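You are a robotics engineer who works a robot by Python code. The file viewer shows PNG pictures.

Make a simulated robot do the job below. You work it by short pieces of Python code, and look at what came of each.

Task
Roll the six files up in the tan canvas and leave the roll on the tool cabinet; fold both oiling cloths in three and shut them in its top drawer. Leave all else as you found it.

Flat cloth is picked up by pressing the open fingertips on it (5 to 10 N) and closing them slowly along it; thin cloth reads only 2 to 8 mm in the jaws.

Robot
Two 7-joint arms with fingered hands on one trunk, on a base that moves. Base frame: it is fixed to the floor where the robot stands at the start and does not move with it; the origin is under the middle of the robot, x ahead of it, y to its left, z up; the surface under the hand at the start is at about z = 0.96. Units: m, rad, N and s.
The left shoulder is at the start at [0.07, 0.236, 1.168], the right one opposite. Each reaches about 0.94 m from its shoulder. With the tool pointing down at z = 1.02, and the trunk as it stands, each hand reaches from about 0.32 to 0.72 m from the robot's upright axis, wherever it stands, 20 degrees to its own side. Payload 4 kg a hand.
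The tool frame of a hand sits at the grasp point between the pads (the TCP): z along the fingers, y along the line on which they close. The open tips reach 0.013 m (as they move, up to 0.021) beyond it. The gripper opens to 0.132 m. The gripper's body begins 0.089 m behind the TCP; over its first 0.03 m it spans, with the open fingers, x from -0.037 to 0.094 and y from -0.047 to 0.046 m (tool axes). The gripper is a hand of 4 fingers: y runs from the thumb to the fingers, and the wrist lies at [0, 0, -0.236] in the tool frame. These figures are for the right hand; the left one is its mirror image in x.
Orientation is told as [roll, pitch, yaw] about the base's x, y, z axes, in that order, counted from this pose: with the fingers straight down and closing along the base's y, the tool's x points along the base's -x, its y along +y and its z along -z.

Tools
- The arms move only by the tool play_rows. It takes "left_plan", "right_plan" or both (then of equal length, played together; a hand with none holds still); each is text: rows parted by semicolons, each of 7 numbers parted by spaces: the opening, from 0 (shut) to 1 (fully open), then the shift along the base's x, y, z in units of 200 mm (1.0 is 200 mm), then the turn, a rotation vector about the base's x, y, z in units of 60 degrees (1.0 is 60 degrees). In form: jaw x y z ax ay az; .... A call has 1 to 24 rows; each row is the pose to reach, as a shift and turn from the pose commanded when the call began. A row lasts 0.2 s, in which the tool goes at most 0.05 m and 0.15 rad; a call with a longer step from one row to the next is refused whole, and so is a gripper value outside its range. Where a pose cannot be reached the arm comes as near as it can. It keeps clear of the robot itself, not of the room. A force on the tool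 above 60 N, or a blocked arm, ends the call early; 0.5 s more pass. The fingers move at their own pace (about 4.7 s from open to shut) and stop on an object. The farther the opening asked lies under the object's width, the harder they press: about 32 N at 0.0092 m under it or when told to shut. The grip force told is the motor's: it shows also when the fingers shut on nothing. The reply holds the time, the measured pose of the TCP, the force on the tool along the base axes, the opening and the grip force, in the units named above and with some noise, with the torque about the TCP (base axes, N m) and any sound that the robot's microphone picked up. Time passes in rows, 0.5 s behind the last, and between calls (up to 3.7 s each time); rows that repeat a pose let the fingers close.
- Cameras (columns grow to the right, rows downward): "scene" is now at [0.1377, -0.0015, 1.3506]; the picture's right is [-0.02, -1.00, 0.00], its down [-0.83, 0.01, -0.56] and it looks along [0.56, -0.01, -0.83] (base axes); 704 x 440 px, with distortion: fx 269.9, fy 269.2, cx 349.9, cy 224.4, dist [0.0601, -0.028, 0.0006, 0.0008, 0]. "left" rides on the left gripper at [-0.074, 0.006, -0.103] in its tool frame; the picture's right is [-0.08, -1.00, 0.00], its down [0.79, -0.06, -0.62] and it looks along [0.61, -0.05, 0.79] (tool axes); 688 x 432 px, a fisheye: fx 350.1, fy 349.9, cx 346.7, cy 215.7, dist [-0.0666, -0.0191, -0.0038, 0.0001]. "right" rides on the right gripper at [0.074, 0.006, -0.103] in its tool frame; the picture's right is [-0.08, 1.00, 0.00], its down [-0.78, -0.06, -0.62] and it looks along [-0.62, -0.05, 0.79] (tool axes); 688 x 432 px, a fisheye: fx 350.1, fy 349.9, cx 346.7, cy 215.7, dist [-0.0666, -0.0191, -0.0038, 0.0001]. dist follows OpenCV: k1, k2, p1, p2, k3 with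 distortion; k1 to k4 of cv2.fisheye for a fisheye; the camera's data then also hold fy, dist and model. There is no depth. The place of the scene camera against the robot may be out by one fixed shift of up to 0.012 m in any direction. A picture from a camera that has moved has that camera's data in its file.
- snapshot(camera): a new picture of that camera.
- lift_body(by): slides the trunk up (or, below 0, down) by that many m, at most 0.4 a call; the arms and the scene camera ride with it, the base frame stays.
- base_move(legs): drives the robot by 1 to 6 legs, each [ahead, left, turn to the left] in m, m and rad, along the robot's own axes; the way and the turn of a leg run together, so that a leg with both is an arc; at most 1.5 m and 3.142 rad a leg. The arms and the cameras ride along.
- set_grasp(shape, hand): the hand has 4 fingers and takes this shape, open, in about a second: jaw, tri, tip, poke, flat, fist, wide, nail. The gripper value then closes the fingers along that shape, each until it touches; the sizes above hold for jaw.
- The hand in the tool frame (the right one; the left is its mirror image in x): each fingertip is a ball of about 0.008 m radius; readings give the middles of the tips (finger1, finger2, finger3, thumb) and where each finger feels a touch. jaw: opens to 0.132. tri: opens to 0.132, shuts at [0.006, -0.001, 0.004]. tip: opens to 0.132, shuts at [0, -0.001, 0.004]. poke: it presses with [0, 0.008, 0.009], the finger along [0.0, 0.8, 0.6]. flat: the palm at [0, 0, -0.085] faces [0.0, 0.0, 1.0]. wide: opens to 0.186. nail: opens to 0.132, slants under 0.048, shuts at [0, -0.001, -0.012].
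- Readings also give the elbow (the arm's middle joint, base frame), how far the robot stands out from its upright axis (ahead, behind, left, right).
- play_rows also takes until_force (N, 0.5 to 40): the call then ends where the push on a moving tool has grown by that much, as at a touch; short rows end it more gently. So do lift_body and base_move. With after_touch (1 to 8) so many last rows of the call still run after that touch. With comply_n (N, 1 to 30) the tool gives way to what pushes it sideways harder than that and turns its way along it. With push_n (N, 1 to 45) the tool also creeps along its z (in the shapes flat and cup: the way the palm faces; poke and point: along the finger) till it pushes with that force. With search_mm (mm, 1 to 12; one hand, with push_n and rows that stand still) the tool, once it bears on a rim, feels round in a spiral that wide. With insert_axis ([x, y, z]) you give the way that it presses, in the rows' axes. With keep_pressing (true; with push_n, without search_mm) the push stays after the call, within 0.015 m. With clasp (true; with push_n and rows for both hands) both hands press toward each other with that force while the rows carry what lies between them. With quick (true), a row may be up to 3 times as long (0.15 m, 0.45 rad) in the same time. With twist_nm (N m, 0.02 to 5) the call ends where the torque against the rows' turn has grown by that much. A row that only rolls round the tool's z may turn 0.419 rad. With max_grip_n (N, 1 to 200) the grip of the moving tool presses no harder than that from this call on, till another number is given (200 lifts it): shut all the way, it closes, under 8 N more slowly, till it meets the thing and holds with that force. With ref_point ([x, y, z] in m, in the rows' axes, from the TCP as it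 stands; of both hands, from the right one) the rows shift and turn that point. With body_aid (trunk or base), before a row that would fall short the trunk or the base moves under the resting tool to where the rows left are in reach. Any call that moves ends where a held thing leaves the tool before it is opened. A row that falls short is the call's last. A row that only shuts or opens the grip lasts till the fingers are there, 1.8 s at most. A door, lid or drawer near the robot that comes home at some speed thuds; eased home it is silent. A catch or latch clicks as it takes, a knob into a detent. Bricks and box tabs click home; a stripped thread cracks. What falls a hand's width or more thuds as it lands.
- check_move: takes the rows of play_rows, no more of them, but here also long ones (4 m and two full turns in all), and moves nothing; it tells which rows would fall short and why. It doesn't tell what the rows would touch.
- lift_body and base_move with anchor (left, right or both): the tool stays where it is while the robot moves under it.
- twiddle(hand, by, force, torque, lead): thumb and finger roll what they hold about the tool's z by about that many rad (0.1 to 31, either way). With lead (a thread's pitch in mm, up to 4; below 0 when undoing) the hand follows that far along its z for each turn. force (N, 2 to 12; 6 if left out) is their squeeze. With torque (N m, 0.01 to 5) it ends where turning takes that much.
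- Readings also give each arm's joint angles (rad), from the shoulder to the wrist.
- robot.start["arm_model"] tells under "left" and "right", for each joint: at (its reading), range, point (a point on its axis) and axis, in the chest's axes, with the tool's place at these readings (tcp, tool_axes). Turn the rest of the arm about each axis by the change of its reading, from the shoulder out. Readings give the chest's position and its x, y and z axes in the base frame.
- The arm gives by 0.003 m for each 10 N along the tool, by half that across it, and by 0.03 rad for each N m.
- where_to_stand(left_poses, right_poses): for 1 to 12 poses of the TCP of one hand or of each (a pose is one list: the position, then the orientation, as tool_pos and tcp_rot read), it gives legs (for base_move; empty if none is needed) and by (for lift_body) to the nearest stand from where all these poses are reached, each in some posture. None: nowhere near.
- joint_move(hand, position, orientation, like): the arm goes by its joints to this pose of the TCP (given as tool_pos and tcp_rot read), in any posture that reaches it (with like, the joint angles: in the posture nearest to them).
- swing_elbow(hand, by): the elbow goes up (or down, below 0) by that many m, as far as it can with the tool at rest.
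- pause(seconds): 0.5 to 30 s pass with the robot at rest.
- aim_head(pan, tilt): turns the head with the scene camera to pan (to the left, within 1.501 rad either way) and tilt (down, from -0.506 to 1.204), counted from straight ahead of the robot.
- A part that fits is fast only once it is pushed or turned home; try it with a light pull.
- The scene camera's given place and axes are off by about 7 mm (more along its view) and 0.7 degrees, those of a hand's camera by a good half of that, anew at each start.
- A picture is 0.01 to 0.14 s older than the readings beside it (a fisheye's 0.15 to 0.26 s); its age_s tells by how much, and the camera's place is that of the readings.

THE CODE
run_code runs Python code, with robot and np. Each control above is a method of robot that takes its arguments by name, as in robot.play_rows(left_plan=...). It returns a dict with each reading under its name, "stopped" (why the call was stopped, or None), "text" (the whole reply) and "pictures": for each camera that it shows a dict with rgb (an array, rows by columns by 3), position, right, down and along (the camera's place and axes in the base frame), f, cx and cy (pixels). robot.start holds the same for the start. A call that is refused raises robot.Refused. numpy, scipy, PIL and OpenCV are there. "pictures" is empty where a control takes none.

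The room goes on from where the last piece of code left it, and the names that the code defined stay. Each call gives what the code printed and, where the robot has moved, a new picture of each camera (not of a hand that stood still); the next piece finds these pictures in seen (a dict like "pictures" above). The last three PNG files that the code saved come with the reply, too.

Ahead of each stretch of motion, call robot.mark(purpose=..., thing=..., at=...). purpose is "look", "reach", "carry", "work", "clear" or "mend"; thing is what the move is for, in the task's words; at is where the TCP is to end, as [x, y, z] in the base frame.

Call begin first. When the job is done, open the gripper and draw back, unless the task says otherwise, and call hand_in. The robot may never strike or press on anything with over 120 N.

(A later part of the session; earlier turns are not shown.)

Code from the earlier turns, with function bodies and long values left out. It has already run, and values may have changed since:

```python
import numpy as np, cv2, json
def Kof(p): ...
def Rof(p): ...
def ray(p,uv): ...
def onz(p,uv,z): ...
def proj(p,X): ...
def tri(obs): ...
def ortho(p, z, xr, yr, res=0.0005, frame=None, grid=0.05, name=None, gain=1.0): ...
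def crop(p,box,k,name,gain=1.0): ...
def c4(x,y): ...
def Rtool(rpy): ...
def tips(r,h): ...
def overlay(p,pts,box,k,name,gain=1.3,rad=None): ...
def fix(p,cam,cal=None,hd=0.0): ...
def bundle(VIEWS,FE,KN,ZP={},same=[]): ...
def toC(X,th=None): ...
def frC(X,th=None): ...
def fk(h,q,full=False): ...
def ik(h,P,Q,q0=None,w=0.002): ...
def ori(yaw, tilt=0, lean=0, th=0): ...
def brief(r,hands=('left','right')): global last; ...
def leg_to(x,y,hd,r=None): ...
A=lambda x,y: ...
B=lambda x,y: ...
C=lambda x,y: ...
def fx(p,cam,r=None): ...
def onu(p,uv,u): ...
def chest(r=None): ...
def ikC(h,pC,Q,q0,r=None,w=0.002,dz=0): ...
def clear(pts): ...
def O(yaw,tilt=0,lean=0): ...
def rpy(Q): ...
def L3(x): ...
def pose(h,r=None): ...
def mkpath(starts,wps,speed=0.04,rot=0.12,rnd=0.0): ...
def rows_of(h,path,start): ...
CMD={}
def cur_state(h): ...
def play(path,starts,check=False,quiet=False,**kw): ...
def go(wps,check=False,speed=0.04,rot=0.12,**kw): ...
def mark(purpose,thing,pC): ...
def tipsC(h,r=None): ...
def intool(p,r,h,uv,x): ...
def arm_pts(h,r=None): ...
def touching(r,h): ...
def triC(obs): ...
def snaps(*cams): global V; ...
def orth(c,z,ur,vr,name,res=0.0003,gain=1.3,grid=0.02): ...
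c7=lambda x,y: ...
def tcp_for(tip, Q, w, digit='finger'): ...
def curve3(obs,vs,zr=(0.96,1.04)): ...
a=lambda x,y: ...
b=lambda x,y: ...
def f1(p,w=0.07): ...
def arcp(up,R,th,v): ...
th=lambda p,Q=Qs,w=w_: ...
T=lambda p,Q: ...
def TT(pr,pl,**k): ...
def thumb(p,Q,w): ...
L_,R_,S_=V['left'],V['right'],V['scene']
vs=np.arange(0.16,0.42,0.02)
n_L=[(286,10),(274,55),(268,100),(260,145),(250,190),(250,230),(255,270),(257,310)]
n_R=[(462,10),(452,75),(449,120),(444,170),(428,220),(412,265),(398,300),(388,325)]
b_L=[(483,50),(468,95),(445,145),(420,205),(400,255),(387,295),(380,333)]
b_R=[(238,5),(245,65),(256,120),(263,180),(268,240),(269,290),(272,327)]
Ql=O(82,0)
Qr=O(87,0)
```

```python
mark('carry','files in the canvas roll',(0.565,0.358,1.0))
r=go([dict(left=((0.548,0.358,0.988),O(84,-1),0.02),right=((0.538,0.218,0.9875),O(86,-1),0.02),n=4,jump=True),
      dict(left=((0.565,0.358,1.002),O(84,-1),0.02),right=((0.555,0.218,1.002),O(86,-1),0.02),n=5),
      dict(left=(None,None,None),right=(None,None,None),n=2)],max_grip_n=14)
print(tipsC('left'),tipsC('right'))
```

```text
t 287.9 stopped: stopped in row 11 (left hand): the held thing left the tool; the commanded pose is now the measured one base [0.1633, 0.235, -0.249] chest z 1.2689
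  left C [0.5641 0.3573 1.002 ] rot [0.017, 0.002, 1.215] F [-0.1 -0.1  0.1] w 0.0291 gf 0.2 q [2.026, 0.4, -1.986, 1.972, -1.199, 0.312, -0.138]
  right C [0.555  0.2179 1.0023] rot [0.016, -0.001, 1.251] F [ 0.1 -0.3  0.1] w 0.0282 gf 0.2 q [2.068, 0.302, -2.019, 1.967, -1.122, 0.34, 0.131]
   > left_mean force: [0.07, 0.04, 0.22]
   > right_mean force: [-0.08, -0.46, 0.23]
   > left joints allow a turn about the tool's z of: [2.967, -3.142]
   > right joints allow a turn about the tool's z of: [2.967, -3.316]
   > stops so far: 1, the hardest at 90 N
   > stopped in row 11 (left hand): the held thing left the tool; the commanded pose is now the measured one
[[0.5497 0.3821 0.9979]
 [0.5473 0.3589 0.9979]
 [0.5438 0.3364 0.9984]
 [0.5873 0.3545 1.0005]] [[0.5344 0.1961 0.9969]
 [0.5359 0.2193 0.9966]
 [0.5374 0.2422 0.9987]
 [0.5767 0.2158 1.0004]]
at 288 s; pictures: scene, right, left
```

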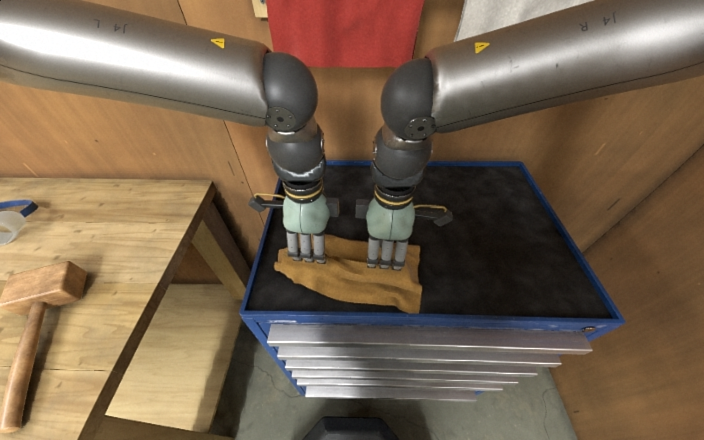

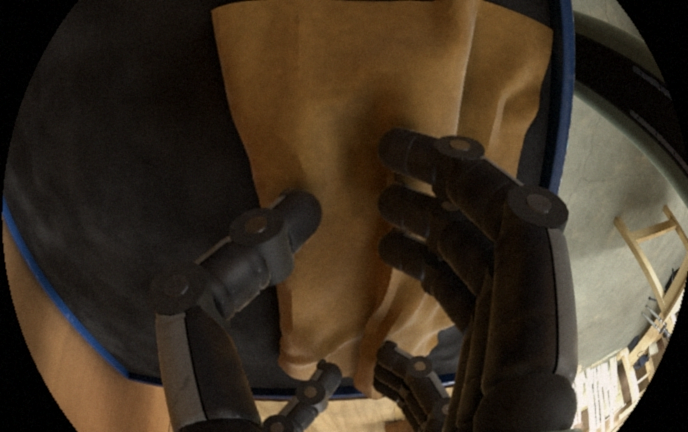

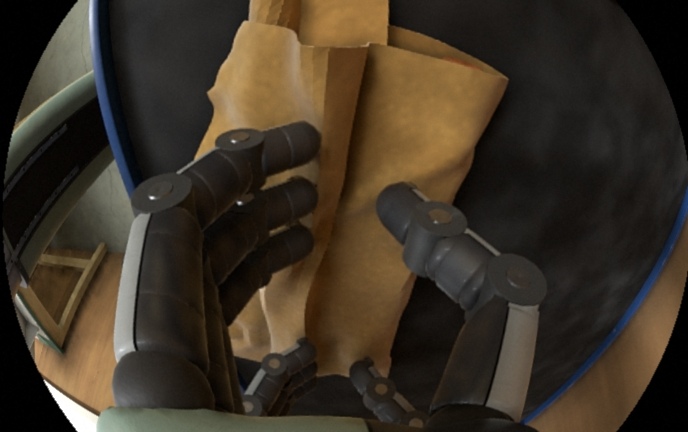

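```python
CMD.clear()
mark('mend','files in the canvas roll',(0.55,0.358,1.05))
r=go([dict(left=((0.556,0.358,1.02),O(84,0),0.045),right=((0.546,0.218,1.02),O(87,0),0.045),n=3),
      dict(left=((0.55,0.36,1.05),O(84,0),0.09),right=((0.54,0.218,1.05),O(88,0),0.09),n=8)])
snaps()
crop(V['right'],(160,0,520,400),3,'/tmp/c_r.png',1.4)
crop(V['left'],(160,0,520,400),3,'/tmp/c_l.png',1.3)
```

```text
t 290.9 stopped: None base [0.1633, 0.235, -0.249] chest z 1.2689
  left C [0.5499 0.3601 1.0503] rot [0.002, 0.002, 1.217] F [0.1 0.  0. ] w 0.0735 gf 0.0 q [2.145, 0.428, -1.955, 2.042, -1.216, 0.401, -0.091]
  right C [0.54   0.2177 1.0505] rot [0.001, 0.0, 1.286] F [-0.1 -0.3  0.4] w 0.0626 gf 0.1 q [2.157, 0.333, -1.946, 2.028, -1.171, 0.419, 0.14]
   > left joints allow a turn about the tool's z of: [2.967, -3.142]
   > right joints allow a turn about the tool's z of: [2.793, -3.316]
   > stops so far: 1, the hardest at 90 N
at 291 s; pictures: scene, right, left, c_r.png, c_l.png
```

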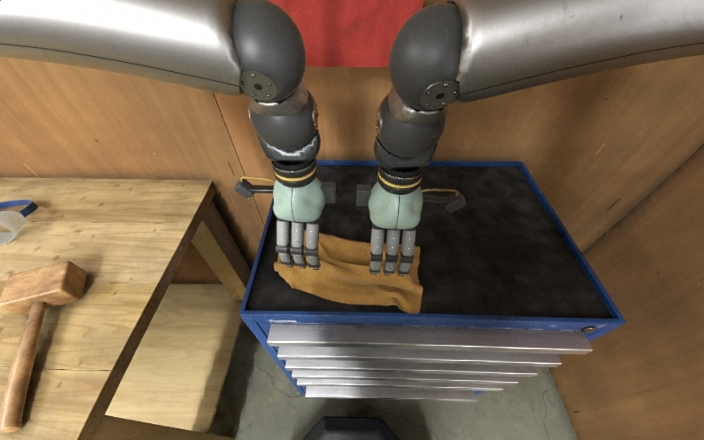

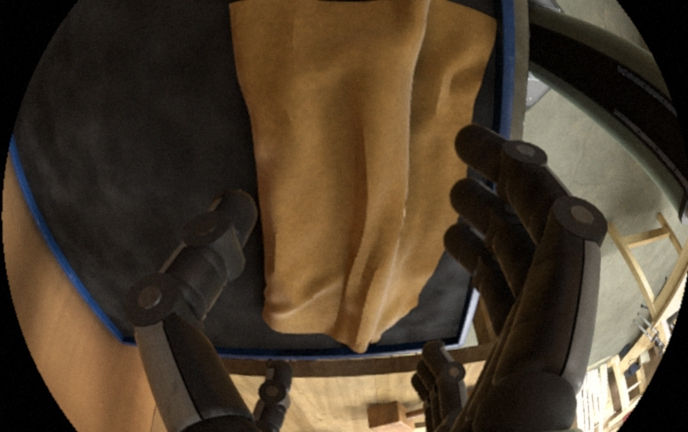

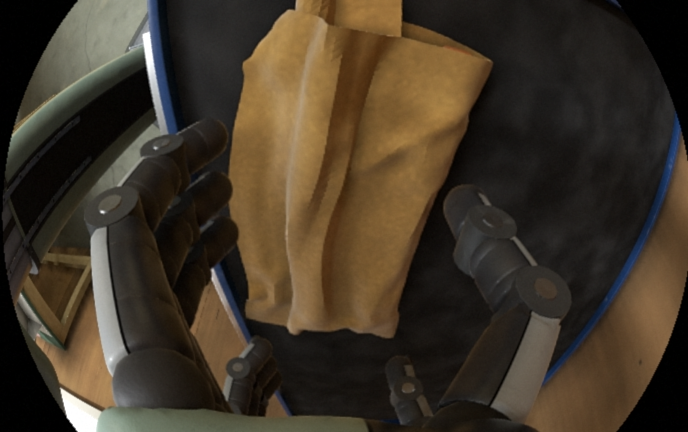

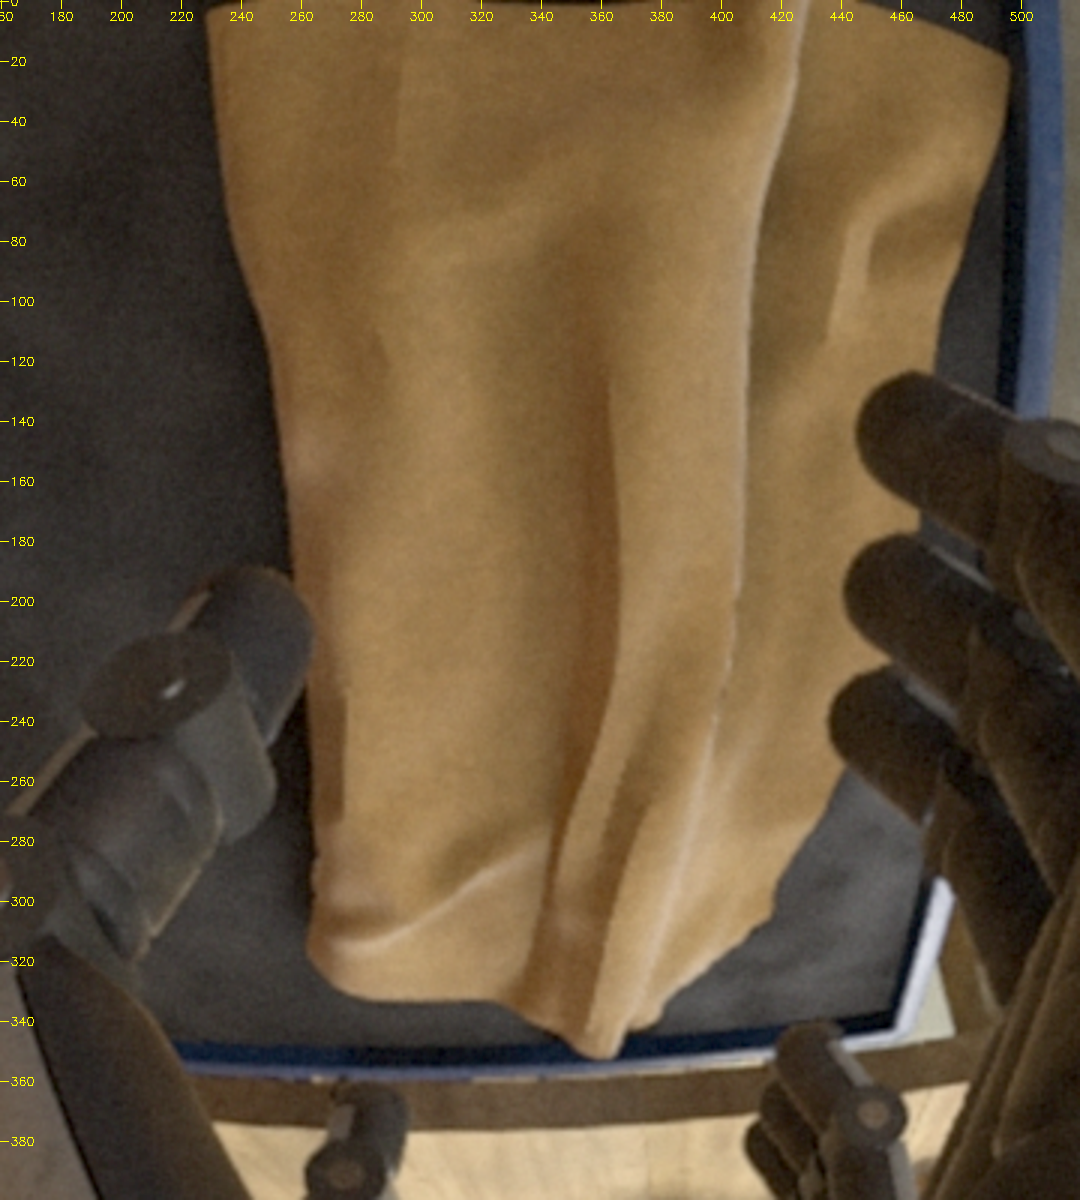

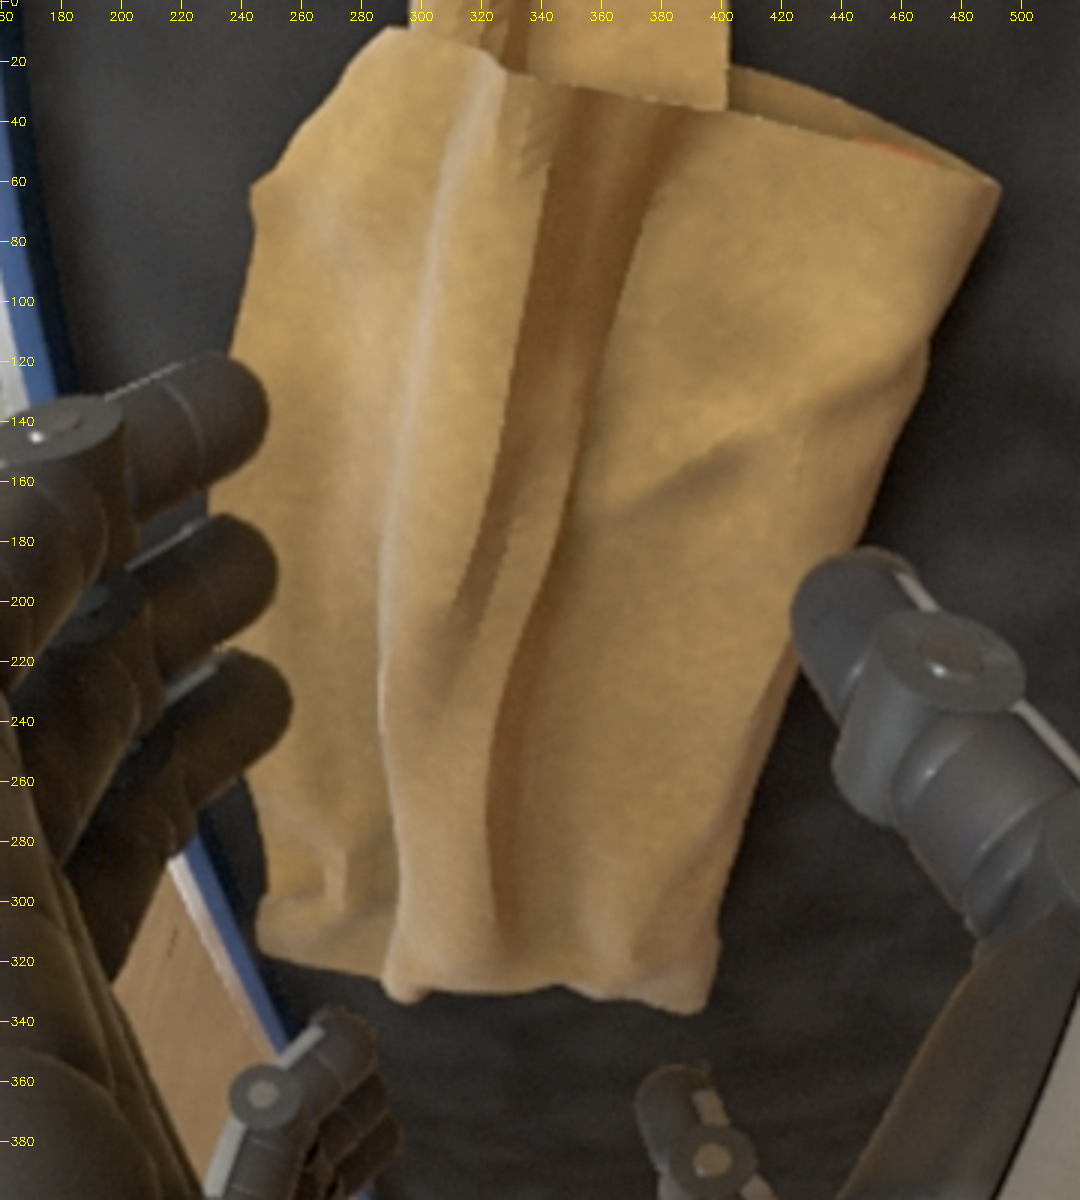

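```python
L_,R_,S_=V['left'],V['right'],V['scene']
vs=np.arange(0.16,0.42,0.03)
n_L=[(322,20),(308,60),(300,110),(293,160),(288,210),(288,250),(293,290),(291,325)]
n_R=[(428,5),(420,45),(411,80),(408,140),(405,200),(398,250),(388,285),(375,330)]
print('near ridge',curve3([(L_,n_L),(R_,n_R)],vs,(0.955,1.02)).round(3))
b_L=[(492,62),(470,110),(466,130),(445,180),(425,220),(408,265),(399,305),(394,335)]
b_R=[(228,5),(236,70),(249,115),(256,170),(262,230),(264,280),(262,315)]
print('far side',curve3([(L_,b_L),(R_,b_R)],vs,(0.955,1.0)).round(3))
print('left end ridge',triC([(L_,(325,22)),(R_,(372,341))]))
orth('left',0.975,(0.43,0.65),(0.12,0.46),'/tmp/o_l.png',res=0.0003)
orth('right',0.975,(0.43,0.65),(0.12,0.46),'/tmp/o_r.png',res=0.0003)
crop(V['scene'],(255,215,435,335),6,'/tmp/c_s.png',1.2)
```

```text
near ridge [[0.16  0.494 0.969 0.    2.   ]
 [0.19  0.499 0.955 0.    2.   ]
 [0.22  0.506 0.974 0.001 2.   ]
 [0.25  0.513 0.999 0.001 2.   ]
 [0.28  0.509 0.965 0.    2.   ]
 [0.31  0.515 0.977 0.    2.   ]
 [0.34  0.521 0.977 0.    2.   ]
 [0.37  0.528 0.979 0.    2.   ]
 [0.4   0.534 0.981 0.    2.   ]]
far side [[0.16  0.59  0.987 0.001 2.   ]
 [0.19  0.59  0.989 0.    2.   ]
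 [0.22  0.588 1.    0.001 2.   ]
 [0.25  0.605 0.955 0.002 2.   ]
 [0.28  0.611 0.955 0.001 2.   ]
 [0.31  0.615 0.963 0.    2.   ]
 [0.34  0.622 0.966 0.    2.   ]
 [0.37  0.633 0.956 0.    2.   ]
 [0.4   0.643 0.955 0.001 2.   ]]
left end ridge (array([0.5416, 0.4199, 0.9845]), [0.0023, 0.0023])
at 291 s; pictures: o_l.png, o_r.png, c_s.png
```

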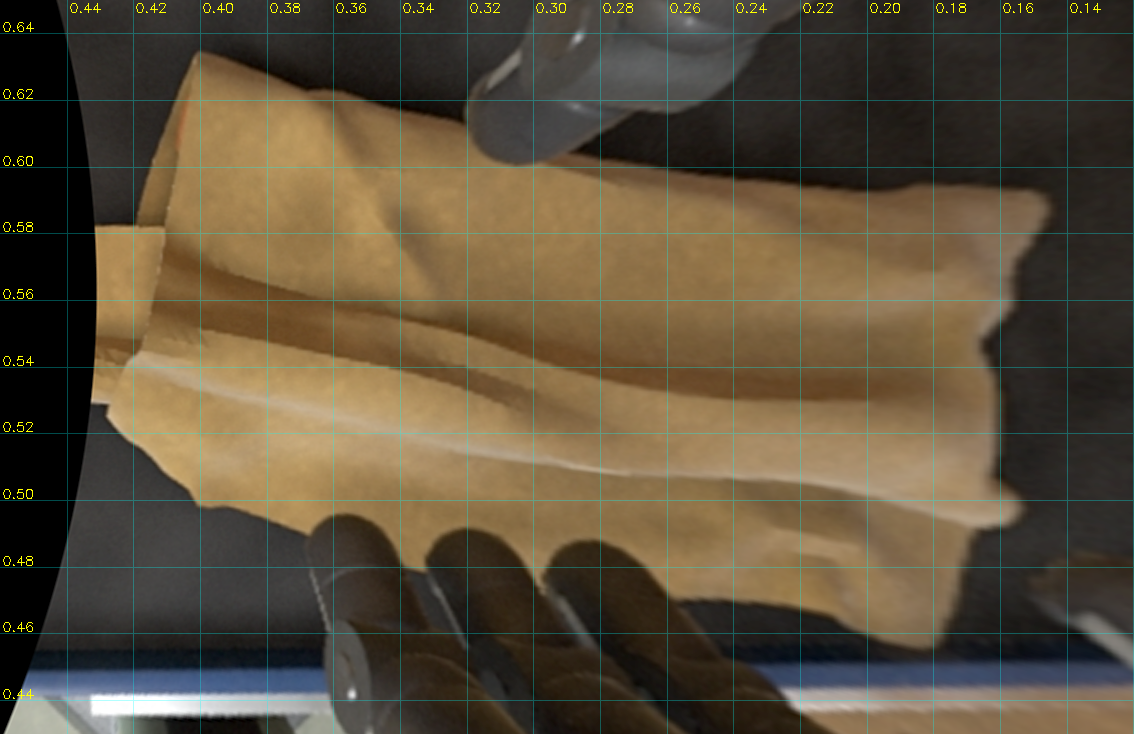

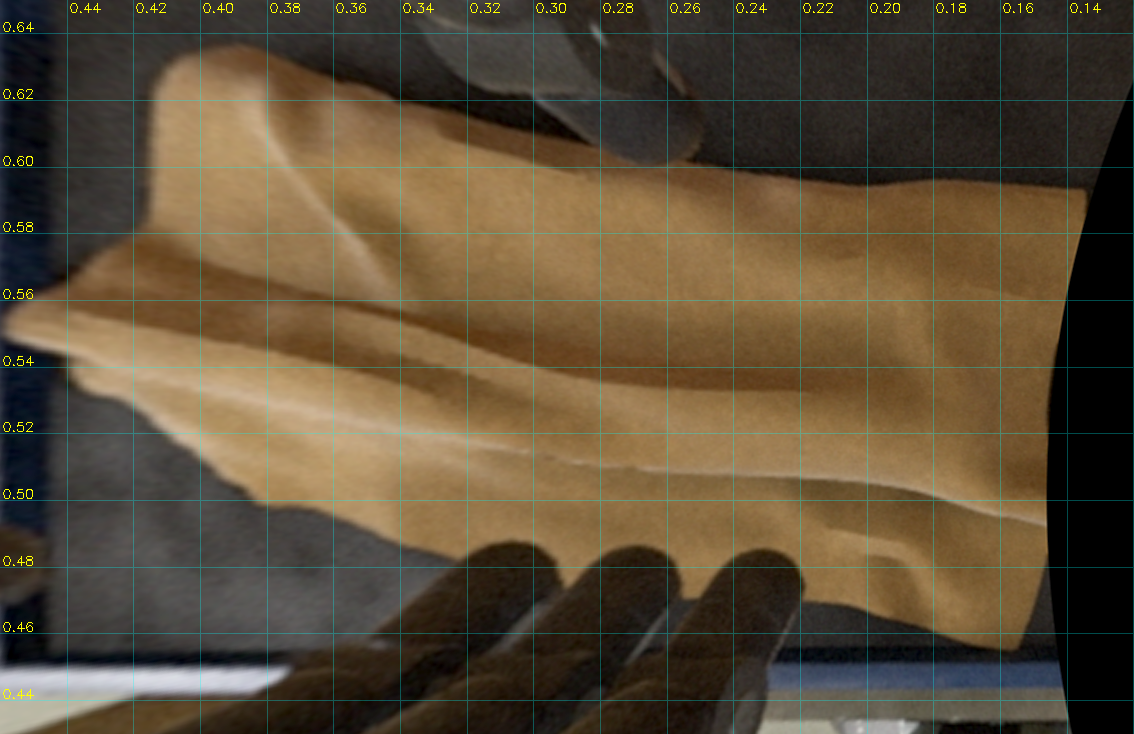

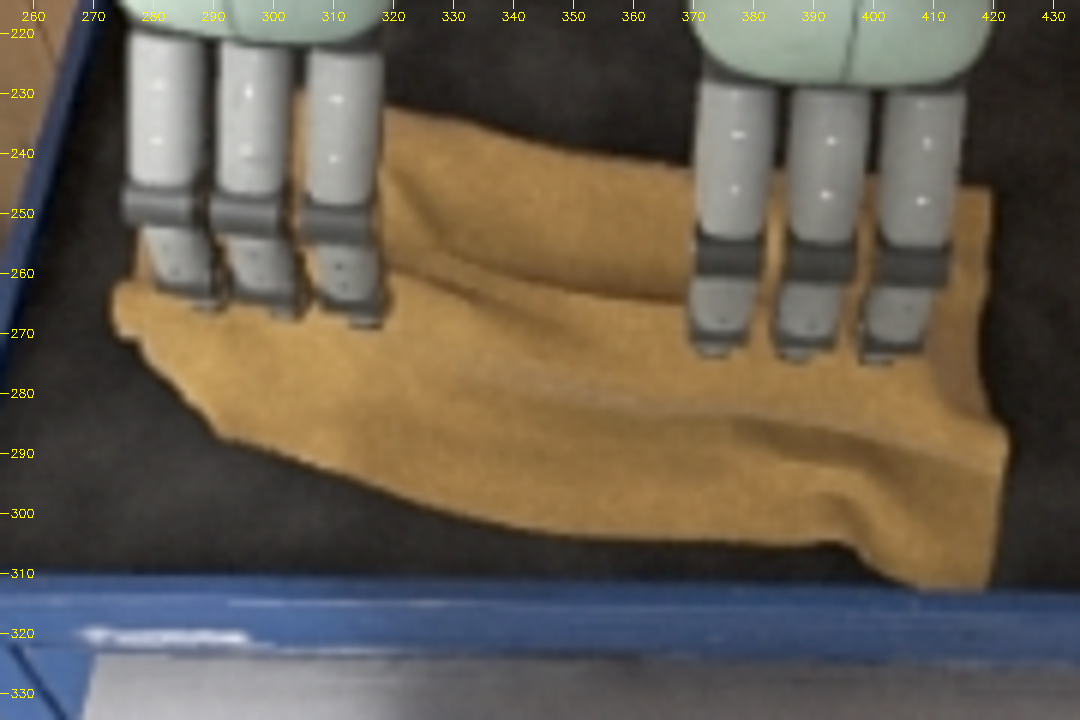

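```python
Qr=O(-6,0); Ql=O(166,0); w_=0.052
tr=tcp_for((0.486,0.230,0.969),Qr,w_,'finger'); tl=tcp_for((0.498,0.338,0.969),Ql,w_,'finger')
for t,Q in((tr,Qr),(tl,Ql)): print(t,[(t+toC(Q@np.array(x))).round(3).tolist() for x in([-0.023,w_/2+.008,.005],[0,w_/2+.008,.005],[0.023,w_/2+.008,.005],[0,-w_/2-.009,.004])])
w=[dict(right=((0.50,0.19,1.04),O(40,0),0.055),left=((0.52,0.38,1.04),O(125,0),0.06)),
   dict(right=(tr+[0,0,0.035],Qr,w_),left=(tl+[0,0,0.035],Ql,w_))]
go(w+[dict(right=(tr,Qr,w_),left=(tl,Ql,w_)),dict(right=(tr+[0,0.02,0],Qr,0),left=(tl+[-0.005,-0.02,0],Ql,0)),dict(right=((0.43,0.215,1.02),O(-6,-8),0),left=((0.43,0.355,1.02),O(170,-8),0))],check=True,rot=0.14)
```

```text
[0.4824 0.1962 0.974 ] [[0.509, 0.228, 0.969], [0.486, 0.23, 0.969], [0.463, 0.232, 0.969], [0.479, 0.161, 0.97]]
[0.5062 0.371  0.974 ] [[0.476, 0.344, 0.969], [0.498, 0.338, 0.969], [0.52, 0.332, 0.969], [0.515, 0.405, 0.97]]
17 rows; every row is in reach
left fingertips at the last pose, as now bent (base frame): [[0.462, 0.2, 1.019], [0.482, 0.19, 1.016], [0.503, 0.18, 1.013], [0.526, 0.287, 1.015]]
right fingertips at the last pose, as now bent (base frame): [[0.466, 0.158, 1.017], [0.487, 0.15, 1.013], [0.508, 0.142, 1.01], [0.452, 0.053, 1.017]]
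at 291 s; pictures: scene
```

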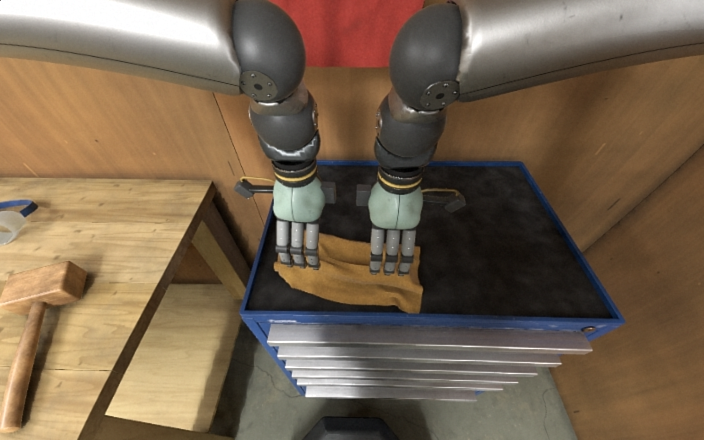

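```python
mark('mend','tan canvas',tr+[0,0,0.035])
r=go(w,rot=0.14)
print(tipsC('left'),tipsC('right'))
snaps()
orth('left',0.964,(0.43,0.60),(0.28,0.46),'/tmp/o_l.png',res=0.00025)
orth('right',0.964,(0.43,0.60),(0.11,0.29),'/tmp/o_r.png',res=0.00025)
```

```text
t 294.1 stopped: None base [0.1633, 0.235, -0.249] chest z 1.2694
  left C [0.506  0.3714 1.0088] rot [0.0, -0.003, 2.653] F [0.  0.  0.4] w 0.0521 gf 0.1 q [2.026, 0.487, -1.904, 2.208, -1.244, 0.257, 1.456]
  right C [0.4823 0.1963 1.009 ] rot [-0.005, 0.005, -0.354] F [ 0.  -0.5  0.2] w 0.0524 gf 0.1 q [2.011, 0.417, -1.854, 2.246, -1.248, 0.255, 1.916]
   > left joints allow a turn about the tool's z of: [4.538, -1.571]
   > right joints allow a turn about the tool's z of: [1.047, -4.887]
   > stops so far: 1, the hardest at 90 N
[[0.4757 0.3433 1.0036]
 [0.4987 0.338  1.0029]
 [0.5217 0.3324 1.0033]
 [0.5145 0.4071 1.0054]] [[0.4618 0.2322 1.0038]
 [0.4855 0.2307 1.0044]
 [0.5083 0.2281 1.0034]
 [0.4786 0.16   1.0064]]
at 294 s; pictures: scene, right, left, o_l.png, o_r.png
```

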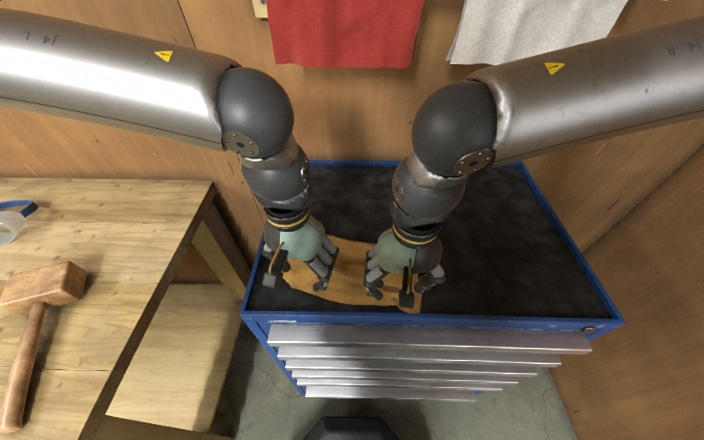

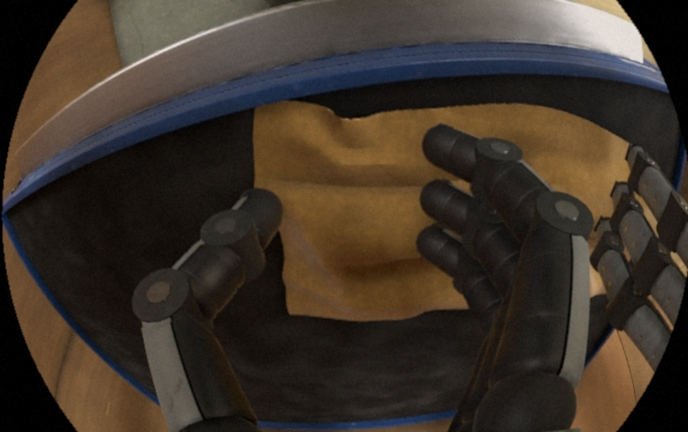

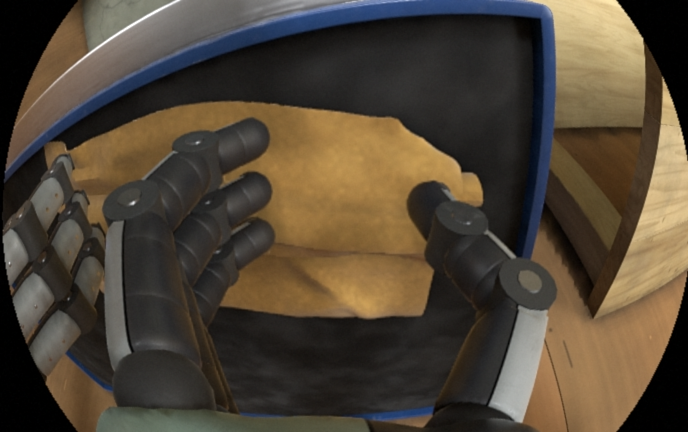

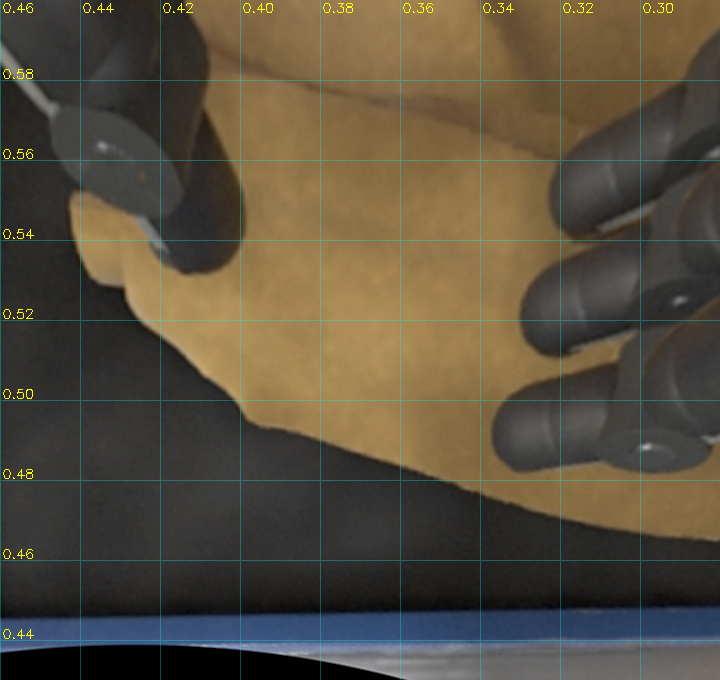

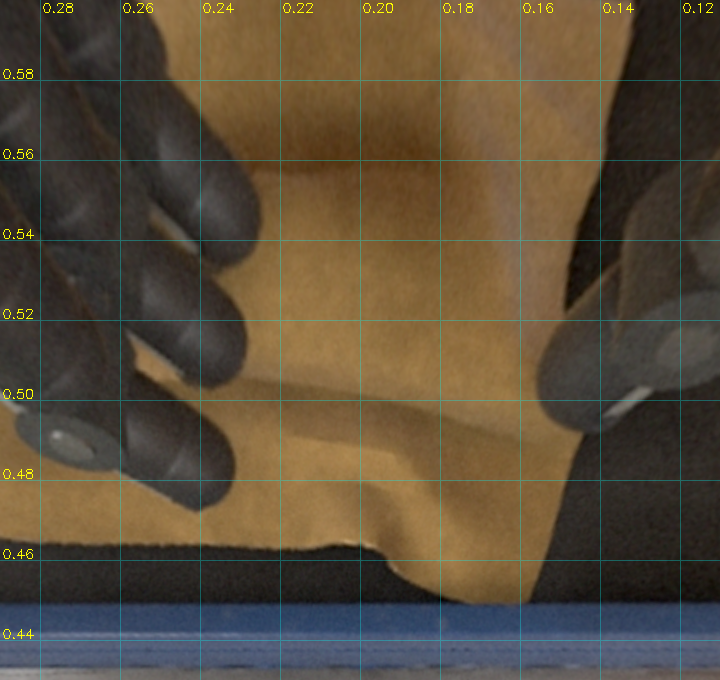

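```python
tl2=tl+[0,-0.003,0.0]; tr2=tr+[0.0005,0.002,0]
mark('mend','tan canvas',tr2)
r=go([dict(right=(tr2+[0,0,0.012],Qr,w_),left=(tl2+[0,0,0.012],Ql,w_),n=2),dict(right=(tr2+[0,0,0.001],Qr,w_),left=(tl2+[0,0,0.001],Ql,w_),n=2)],until_force=5)
if not r['stopped']:
    r=go([dict(right=(None,None,None),left=(None,None,None),n=4),
      dict(right=(tr2+[0.002,0.019,0.001],Qr,0.0),left=(tl2+[-0.005,-0.019,0.001],Ql,0.0),n=11),
      dict(right=(None,None,None),left=(None,None,None),n=4)],push_n=6,max_grip_n=12)
CMD.clear()
print(r['left_fingertips'],r['right_fingertips'])
snaps()
crop(V['right'],(180,60,500,340),3,'/tmp/c_r.png',1.4)
crop(V['left'],(180,60,500,340),3,'/tmp/c_l.png',1.3)
```

```text
t 295.7 stopped: stopped in row 3 (left hand): the force on the tool changed by as much as was asked; the commanded pose now lies on the row's line, as far along as the tool got base [0.1633, 0.235, -0.249] chest z 1.2693
  left C [0.5062 0.3688 0.9912] rot [0.002, -0.002, 2.649] F [0.  0.  1.6] w 0.0521 gf 0.0 q [1.986, 0.476, -1.92, 2.199, -1.232, 0.209, 1.45]
  right C [0.4828 0.198  0.9899] rot [-0.005, 0.005, -0.351] F [ 0.  -0.9  0.1] w 0.0521 gf 0.0 q [1.969, 0.405, -1.876, 2.234, -1.237, 0.202, 1.909]
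   > left joints allow a turn about the tool's z of: [4.538, -1.571]
   > right joints allow a turn about the tool's z of: [1.047, -4.887]
   > stops so far: 1, the hardest at 90 N
   > stopped in row 3 (left hand): the force on the tool changed by as much as was asked; the commanded pose now lies on the row's line, as far along as the tool got
[[-0.0228, 0.0344, 0.0053], [0.0008, 0.0342, 0.0059], [0.0245, 0.0342, 0.0054], [-0.0002, -0.0367, 0.0034]] [[0.0241, 0.0336, 0.0052], [0.0004, 0.0346, 0.0044], [-0.0225, 0.0344, 0.0053], [-0.0001, -0.0364, 0.0028]]
at 296 s; pictures: scene, right, left, c_r.png, c_l.png
```

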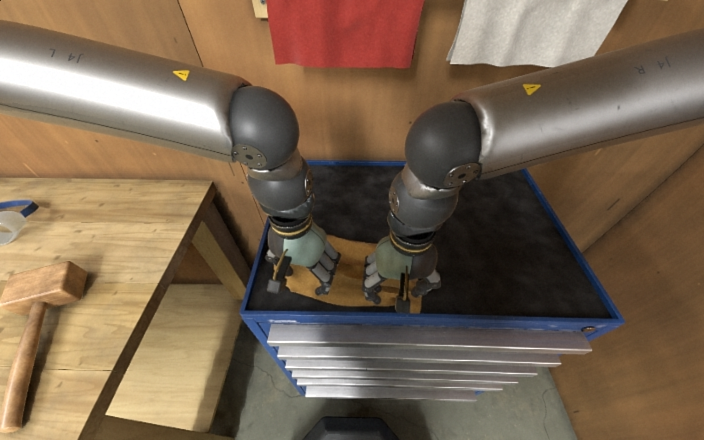

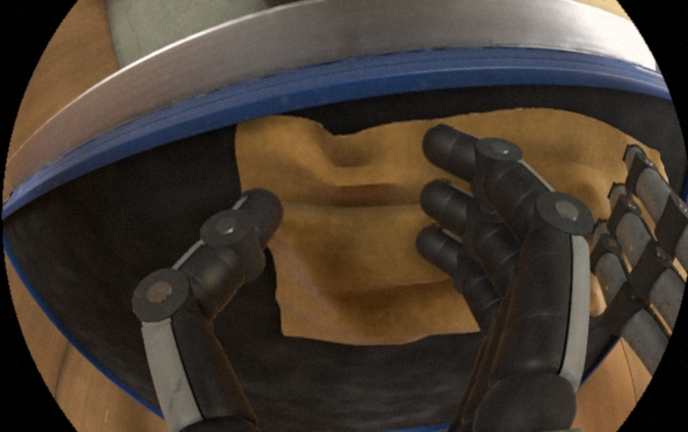

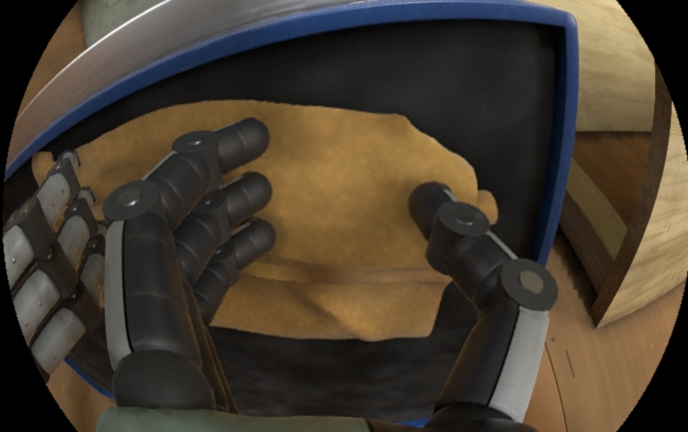

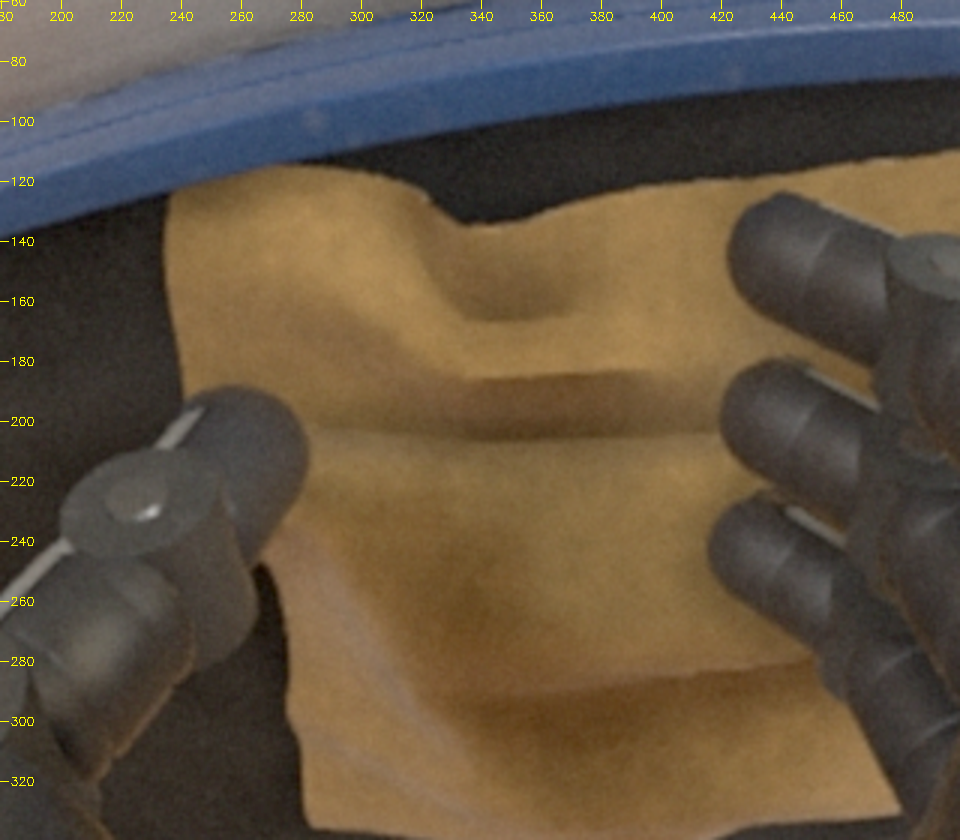

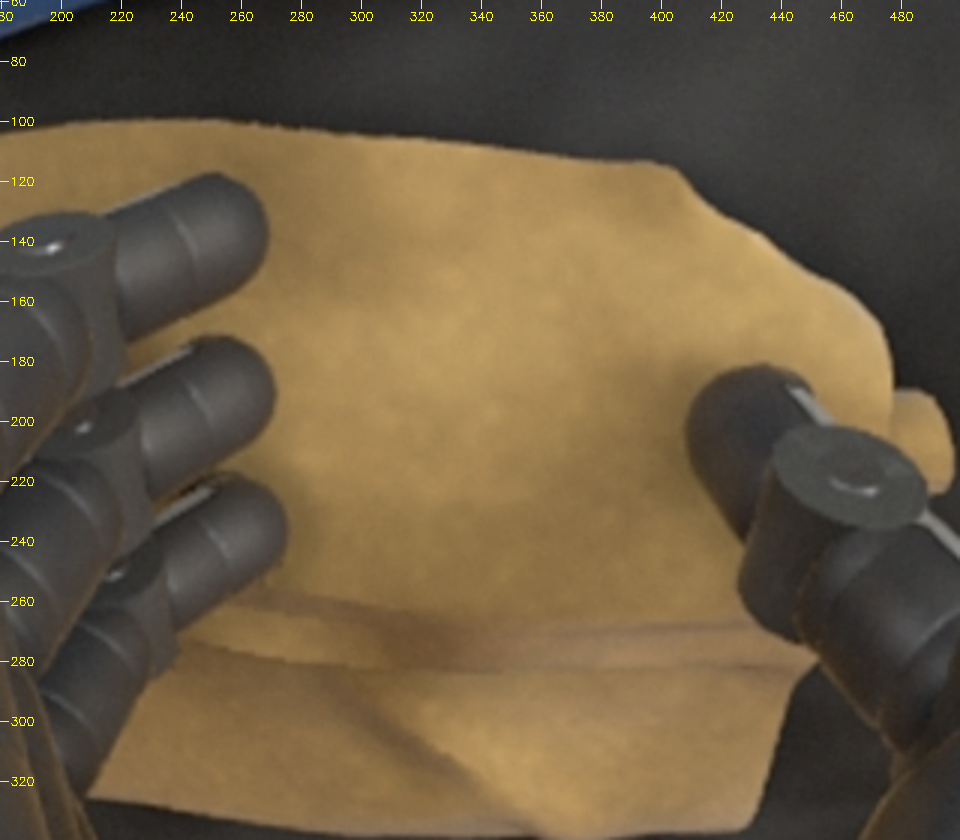

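```python
Qt=O(-4,-20)
def digit(p,Q,loc): return np.array(p,float)-toC(Q@np.array(loc))
far=[-0.023,w_/2+.0085,.005]
for p in ((0.490,0.232,0.9715),(0.526,0.232,0.9715)):
    t=digit(p,Qt,far); print(t,[(t+toC(Qt@np.array(x))).round(3).tolist() for x in([-0.023,w_/2+.008,.005],[0,w_/2+.008,.005],[0.023,w_/2+.008,.005],[0,-w_/2-.009,.004])])
mark('mend','tan canvas',digit((0.526,0.232,0.9715),Qt,far))
r=go([dict(right=(digit((0.489,0.232,0.986),Qt,far),Qt,w_),left=((0.492,0.365,1.0),Ql,w_),n=3)],quiet=True)
r=go([dict(right=(digit((0.489,0.232,0.972),Qt,far),Qt,w_),n=2),dict(right=(digit((0.526,0.232,0.972),Qt,far),Qt,w_),n=3)],until_force=10)
print(tipsC('right'))
if not r['stopped']:
    r=go([dict(right=((0.503,0.198,1.0),O(-3,0),w_),n=4)])
snaps()
orth('left',0.964,(0.43,0.60),(0.28,0.46),'/tmp/o_l.png',res=0.00025)
orth('right',0.964,(0.43,0.60),(0.11,0.29),'/tmp/o_r.png',res=0.00025)
```

```text
[0.4679 0.1992 0.9849] [[0.49, 0.232, 0.972], [0.468, 0.233, 0.979], [0.447, 0.235, 0.987], [0.464, 0.164, 0.982]]
[0.5039 0.1992 0.9849] [[0.526, 0.232, 0.972], [0.504, 0.233, 0.979], [0.483, 0.235, 0.987], [0.5, 0.164, 0.982]]
t 299.1 stopped: None base [0.1633, 0.235, -0.249] chest z 1.2705
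  right C [0.5042 0.1998 0.985 ] rot [-0.019, 0.342, -0.326] F [-0.8 -0.8  0.1] w 0.0524 gf 0.1 q [1.939, 0.349, -1.993, 1.881, -1.206, 0.579, 1.574]
   > right joints allow a turn about the tool's z of: [1.396, -4.712]
   > stops so far: 1, the hardest at 90 N
[[0.4822 0.2351 0.9876]
 [0.5048 0.2344 0.9804]
 [0.526  0.2325 0.9718]
 [0.5009 0.1635 0.983 ]]
t 300.5 stopped: None base [0.1633, 0.235, -0.249] chest z 1.2697
  right C [0.5041 0.1983 1.0001] rot [0.003, -0.003, -0.305] F [ 0.  -0.4  0.2] w 0.0524 gf 0.1 q [2.04, 0.398, -1.939, 2.185, -1.176, 0.244, 1.813]
   > right joints allow a turn about the tool's z of: [1.222, -4.887]
   > stops so far: 1, the hardest at 90 N
at 301 s; pictures: scene, right, left, o_l.png, o_r.png
```

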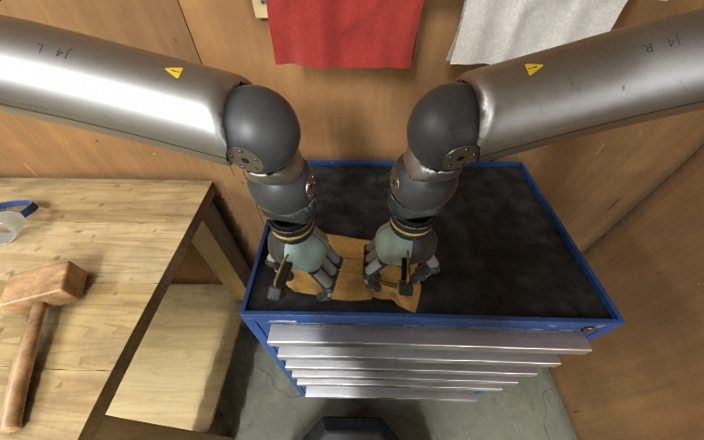

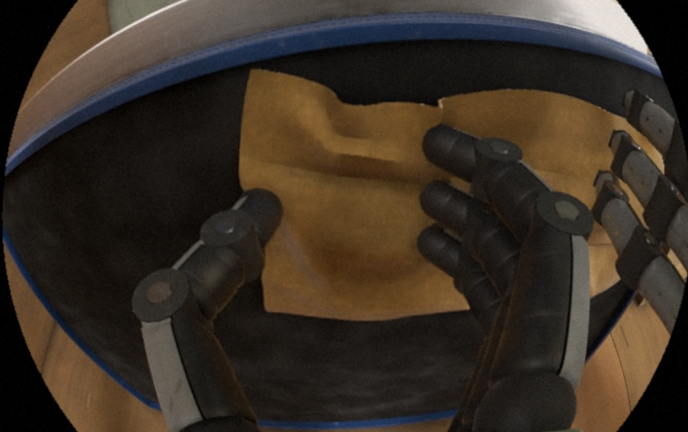

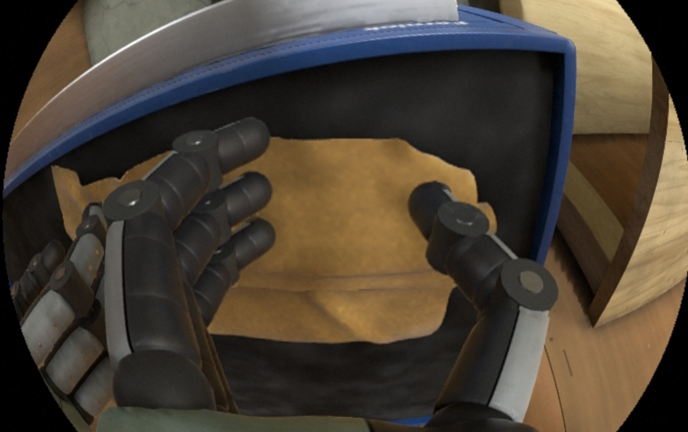

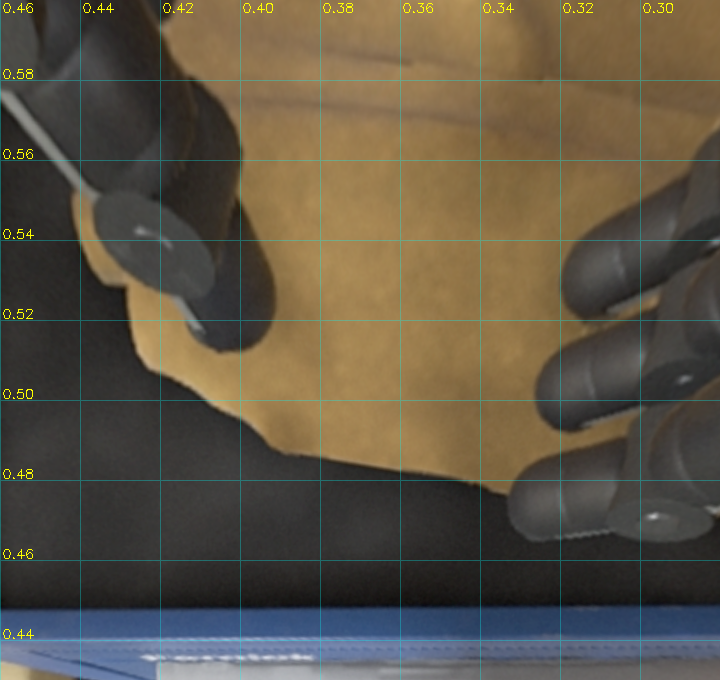

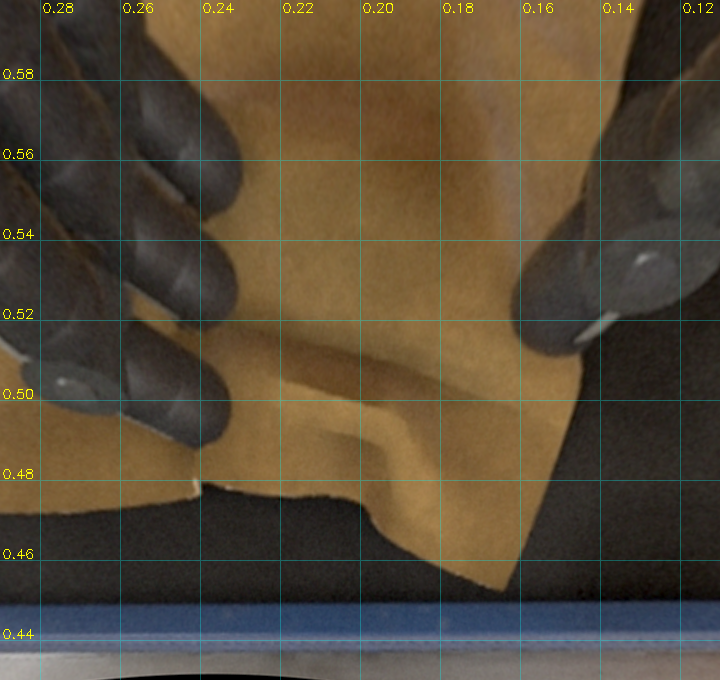

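```python
Qr=O(-11,0)
tr2=tcp_for((0.492,0.229,0.969),Qr,w_,'finger'); tl2=np.array([0.4945,0.363,0.974])
print(tr2)
mark('mend','tan canvas',tr2)
r=go([dict(right=(tr2+[0,0,0.018],Qr,w_),left=(tl2+[0,0,0.018],Ql,w_),n=2)],quiet=True)
r=go([dict(right=(tr2+[0,0,0.001],Qr,w_),left=(tl2+[0,0,0.001],Ql,w_),n=2)],until_force=5)
if not r['stopped'] or max(pose('left')[0][2],pose('right')[0][2])<0.978:
    CMD.clear(); a,b=pose('right')[0],pose('left')[0]
    r=go([dict(right=(None,None,None),left=(None,None,None),n=4),
      dict(right=(a+[0.003,0.018,0],Qr,0.0),left=(b+[-0.004,-0.016,0],Ql,0.0),n=11),
      dict(right=(None,None,None),left=(None,None,None),n=4)],push_n=6,max_grip_n=12)
CMD.clear()
print(r['left_fingertips'],r['right_fingertips'])
snaps()
crop(V['right'],(180,60,500,340),3,'/tmp/c_r.png',1.4)
crop(V['left'],(180,60,500,340),3,'/tmp/c_l.png',1.3)
```

```text
[0.4855 0.1956 0.974 ]
t 302.6 stopped: None base [0.1633, 0.235, -0.249] chest z 1.2697
  left C [0.4945 0.3621 0.9748] rot [-0.002, 0.004, 2.65] F [0.1 0.1 0.1] w 0.0521 gf 0.1 q [1.948, 0.449, -1.923, 2.227, -1.225, 0.152, 1.501]
  right C [0.4862 0.1957 0.9755] rot [0.003, 0.0, -0.441] F [ 0.4 -0.7  0.4] w 0.0524 gf 0.1 q [1.979, 0.394, -1.948, 2.232, -1.175, 0.166, 1.993]
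   > left joints allow a turn about the tool's z of: [4.538, -1.571]
   > right joints allow a turn about the tool's z of: [1.047, -5.061]
   > stops so far: 1, the hardest at 90 N
t 306.9 stopped: None base [0.1633, 0.235, -0.249] chest z 1.2697
  left C [0.4907 0.3462 0.9717] rot [0.005, -0.003, 2.642] F [-0.2  0.5  8. ] w 0.0062 gf 11.3 q [1.929, 0.407, -1.909, 2.203, -1.22, 0.154, 1.517]
  right C [0.4887 0.2141 0.9711] rot [0.005, -0.002, -0.443] F [ 0.4 -1.   7.3] w 0.0077 gf 12.2 q [1.957, 0.344, -1.936, 2.19, -1.173, 0.161, 2.007]
   > left_mean force: [0.05, 0.27, 6.84]
   > right_mean force: [0.15, -0.24, 6.79]
   > left joints allow a turn about the tool's z of: [4.538, -1.396]
   > right joints allow a turn about the tool's z of: [1.047, -5.061]
   > stops so far: 1, the hardest at 90 N
[[-0.0235, 0.0056, 0.0029], [-0.0009, 0.0105, 0.0039], [0.022, 0.0052, 0.0029], [-0.0001, -0.0072, 0.0005]] [[0.0237, 0.0064, 0.0028], [0.0004, 0.0099, 0.0036], [-0.0233, 0.006, 0.0029], [0.001, -0.0076, 0.0003]]
at 307 s; pictures: scene, right, left, c_r.png, c_l.png
```

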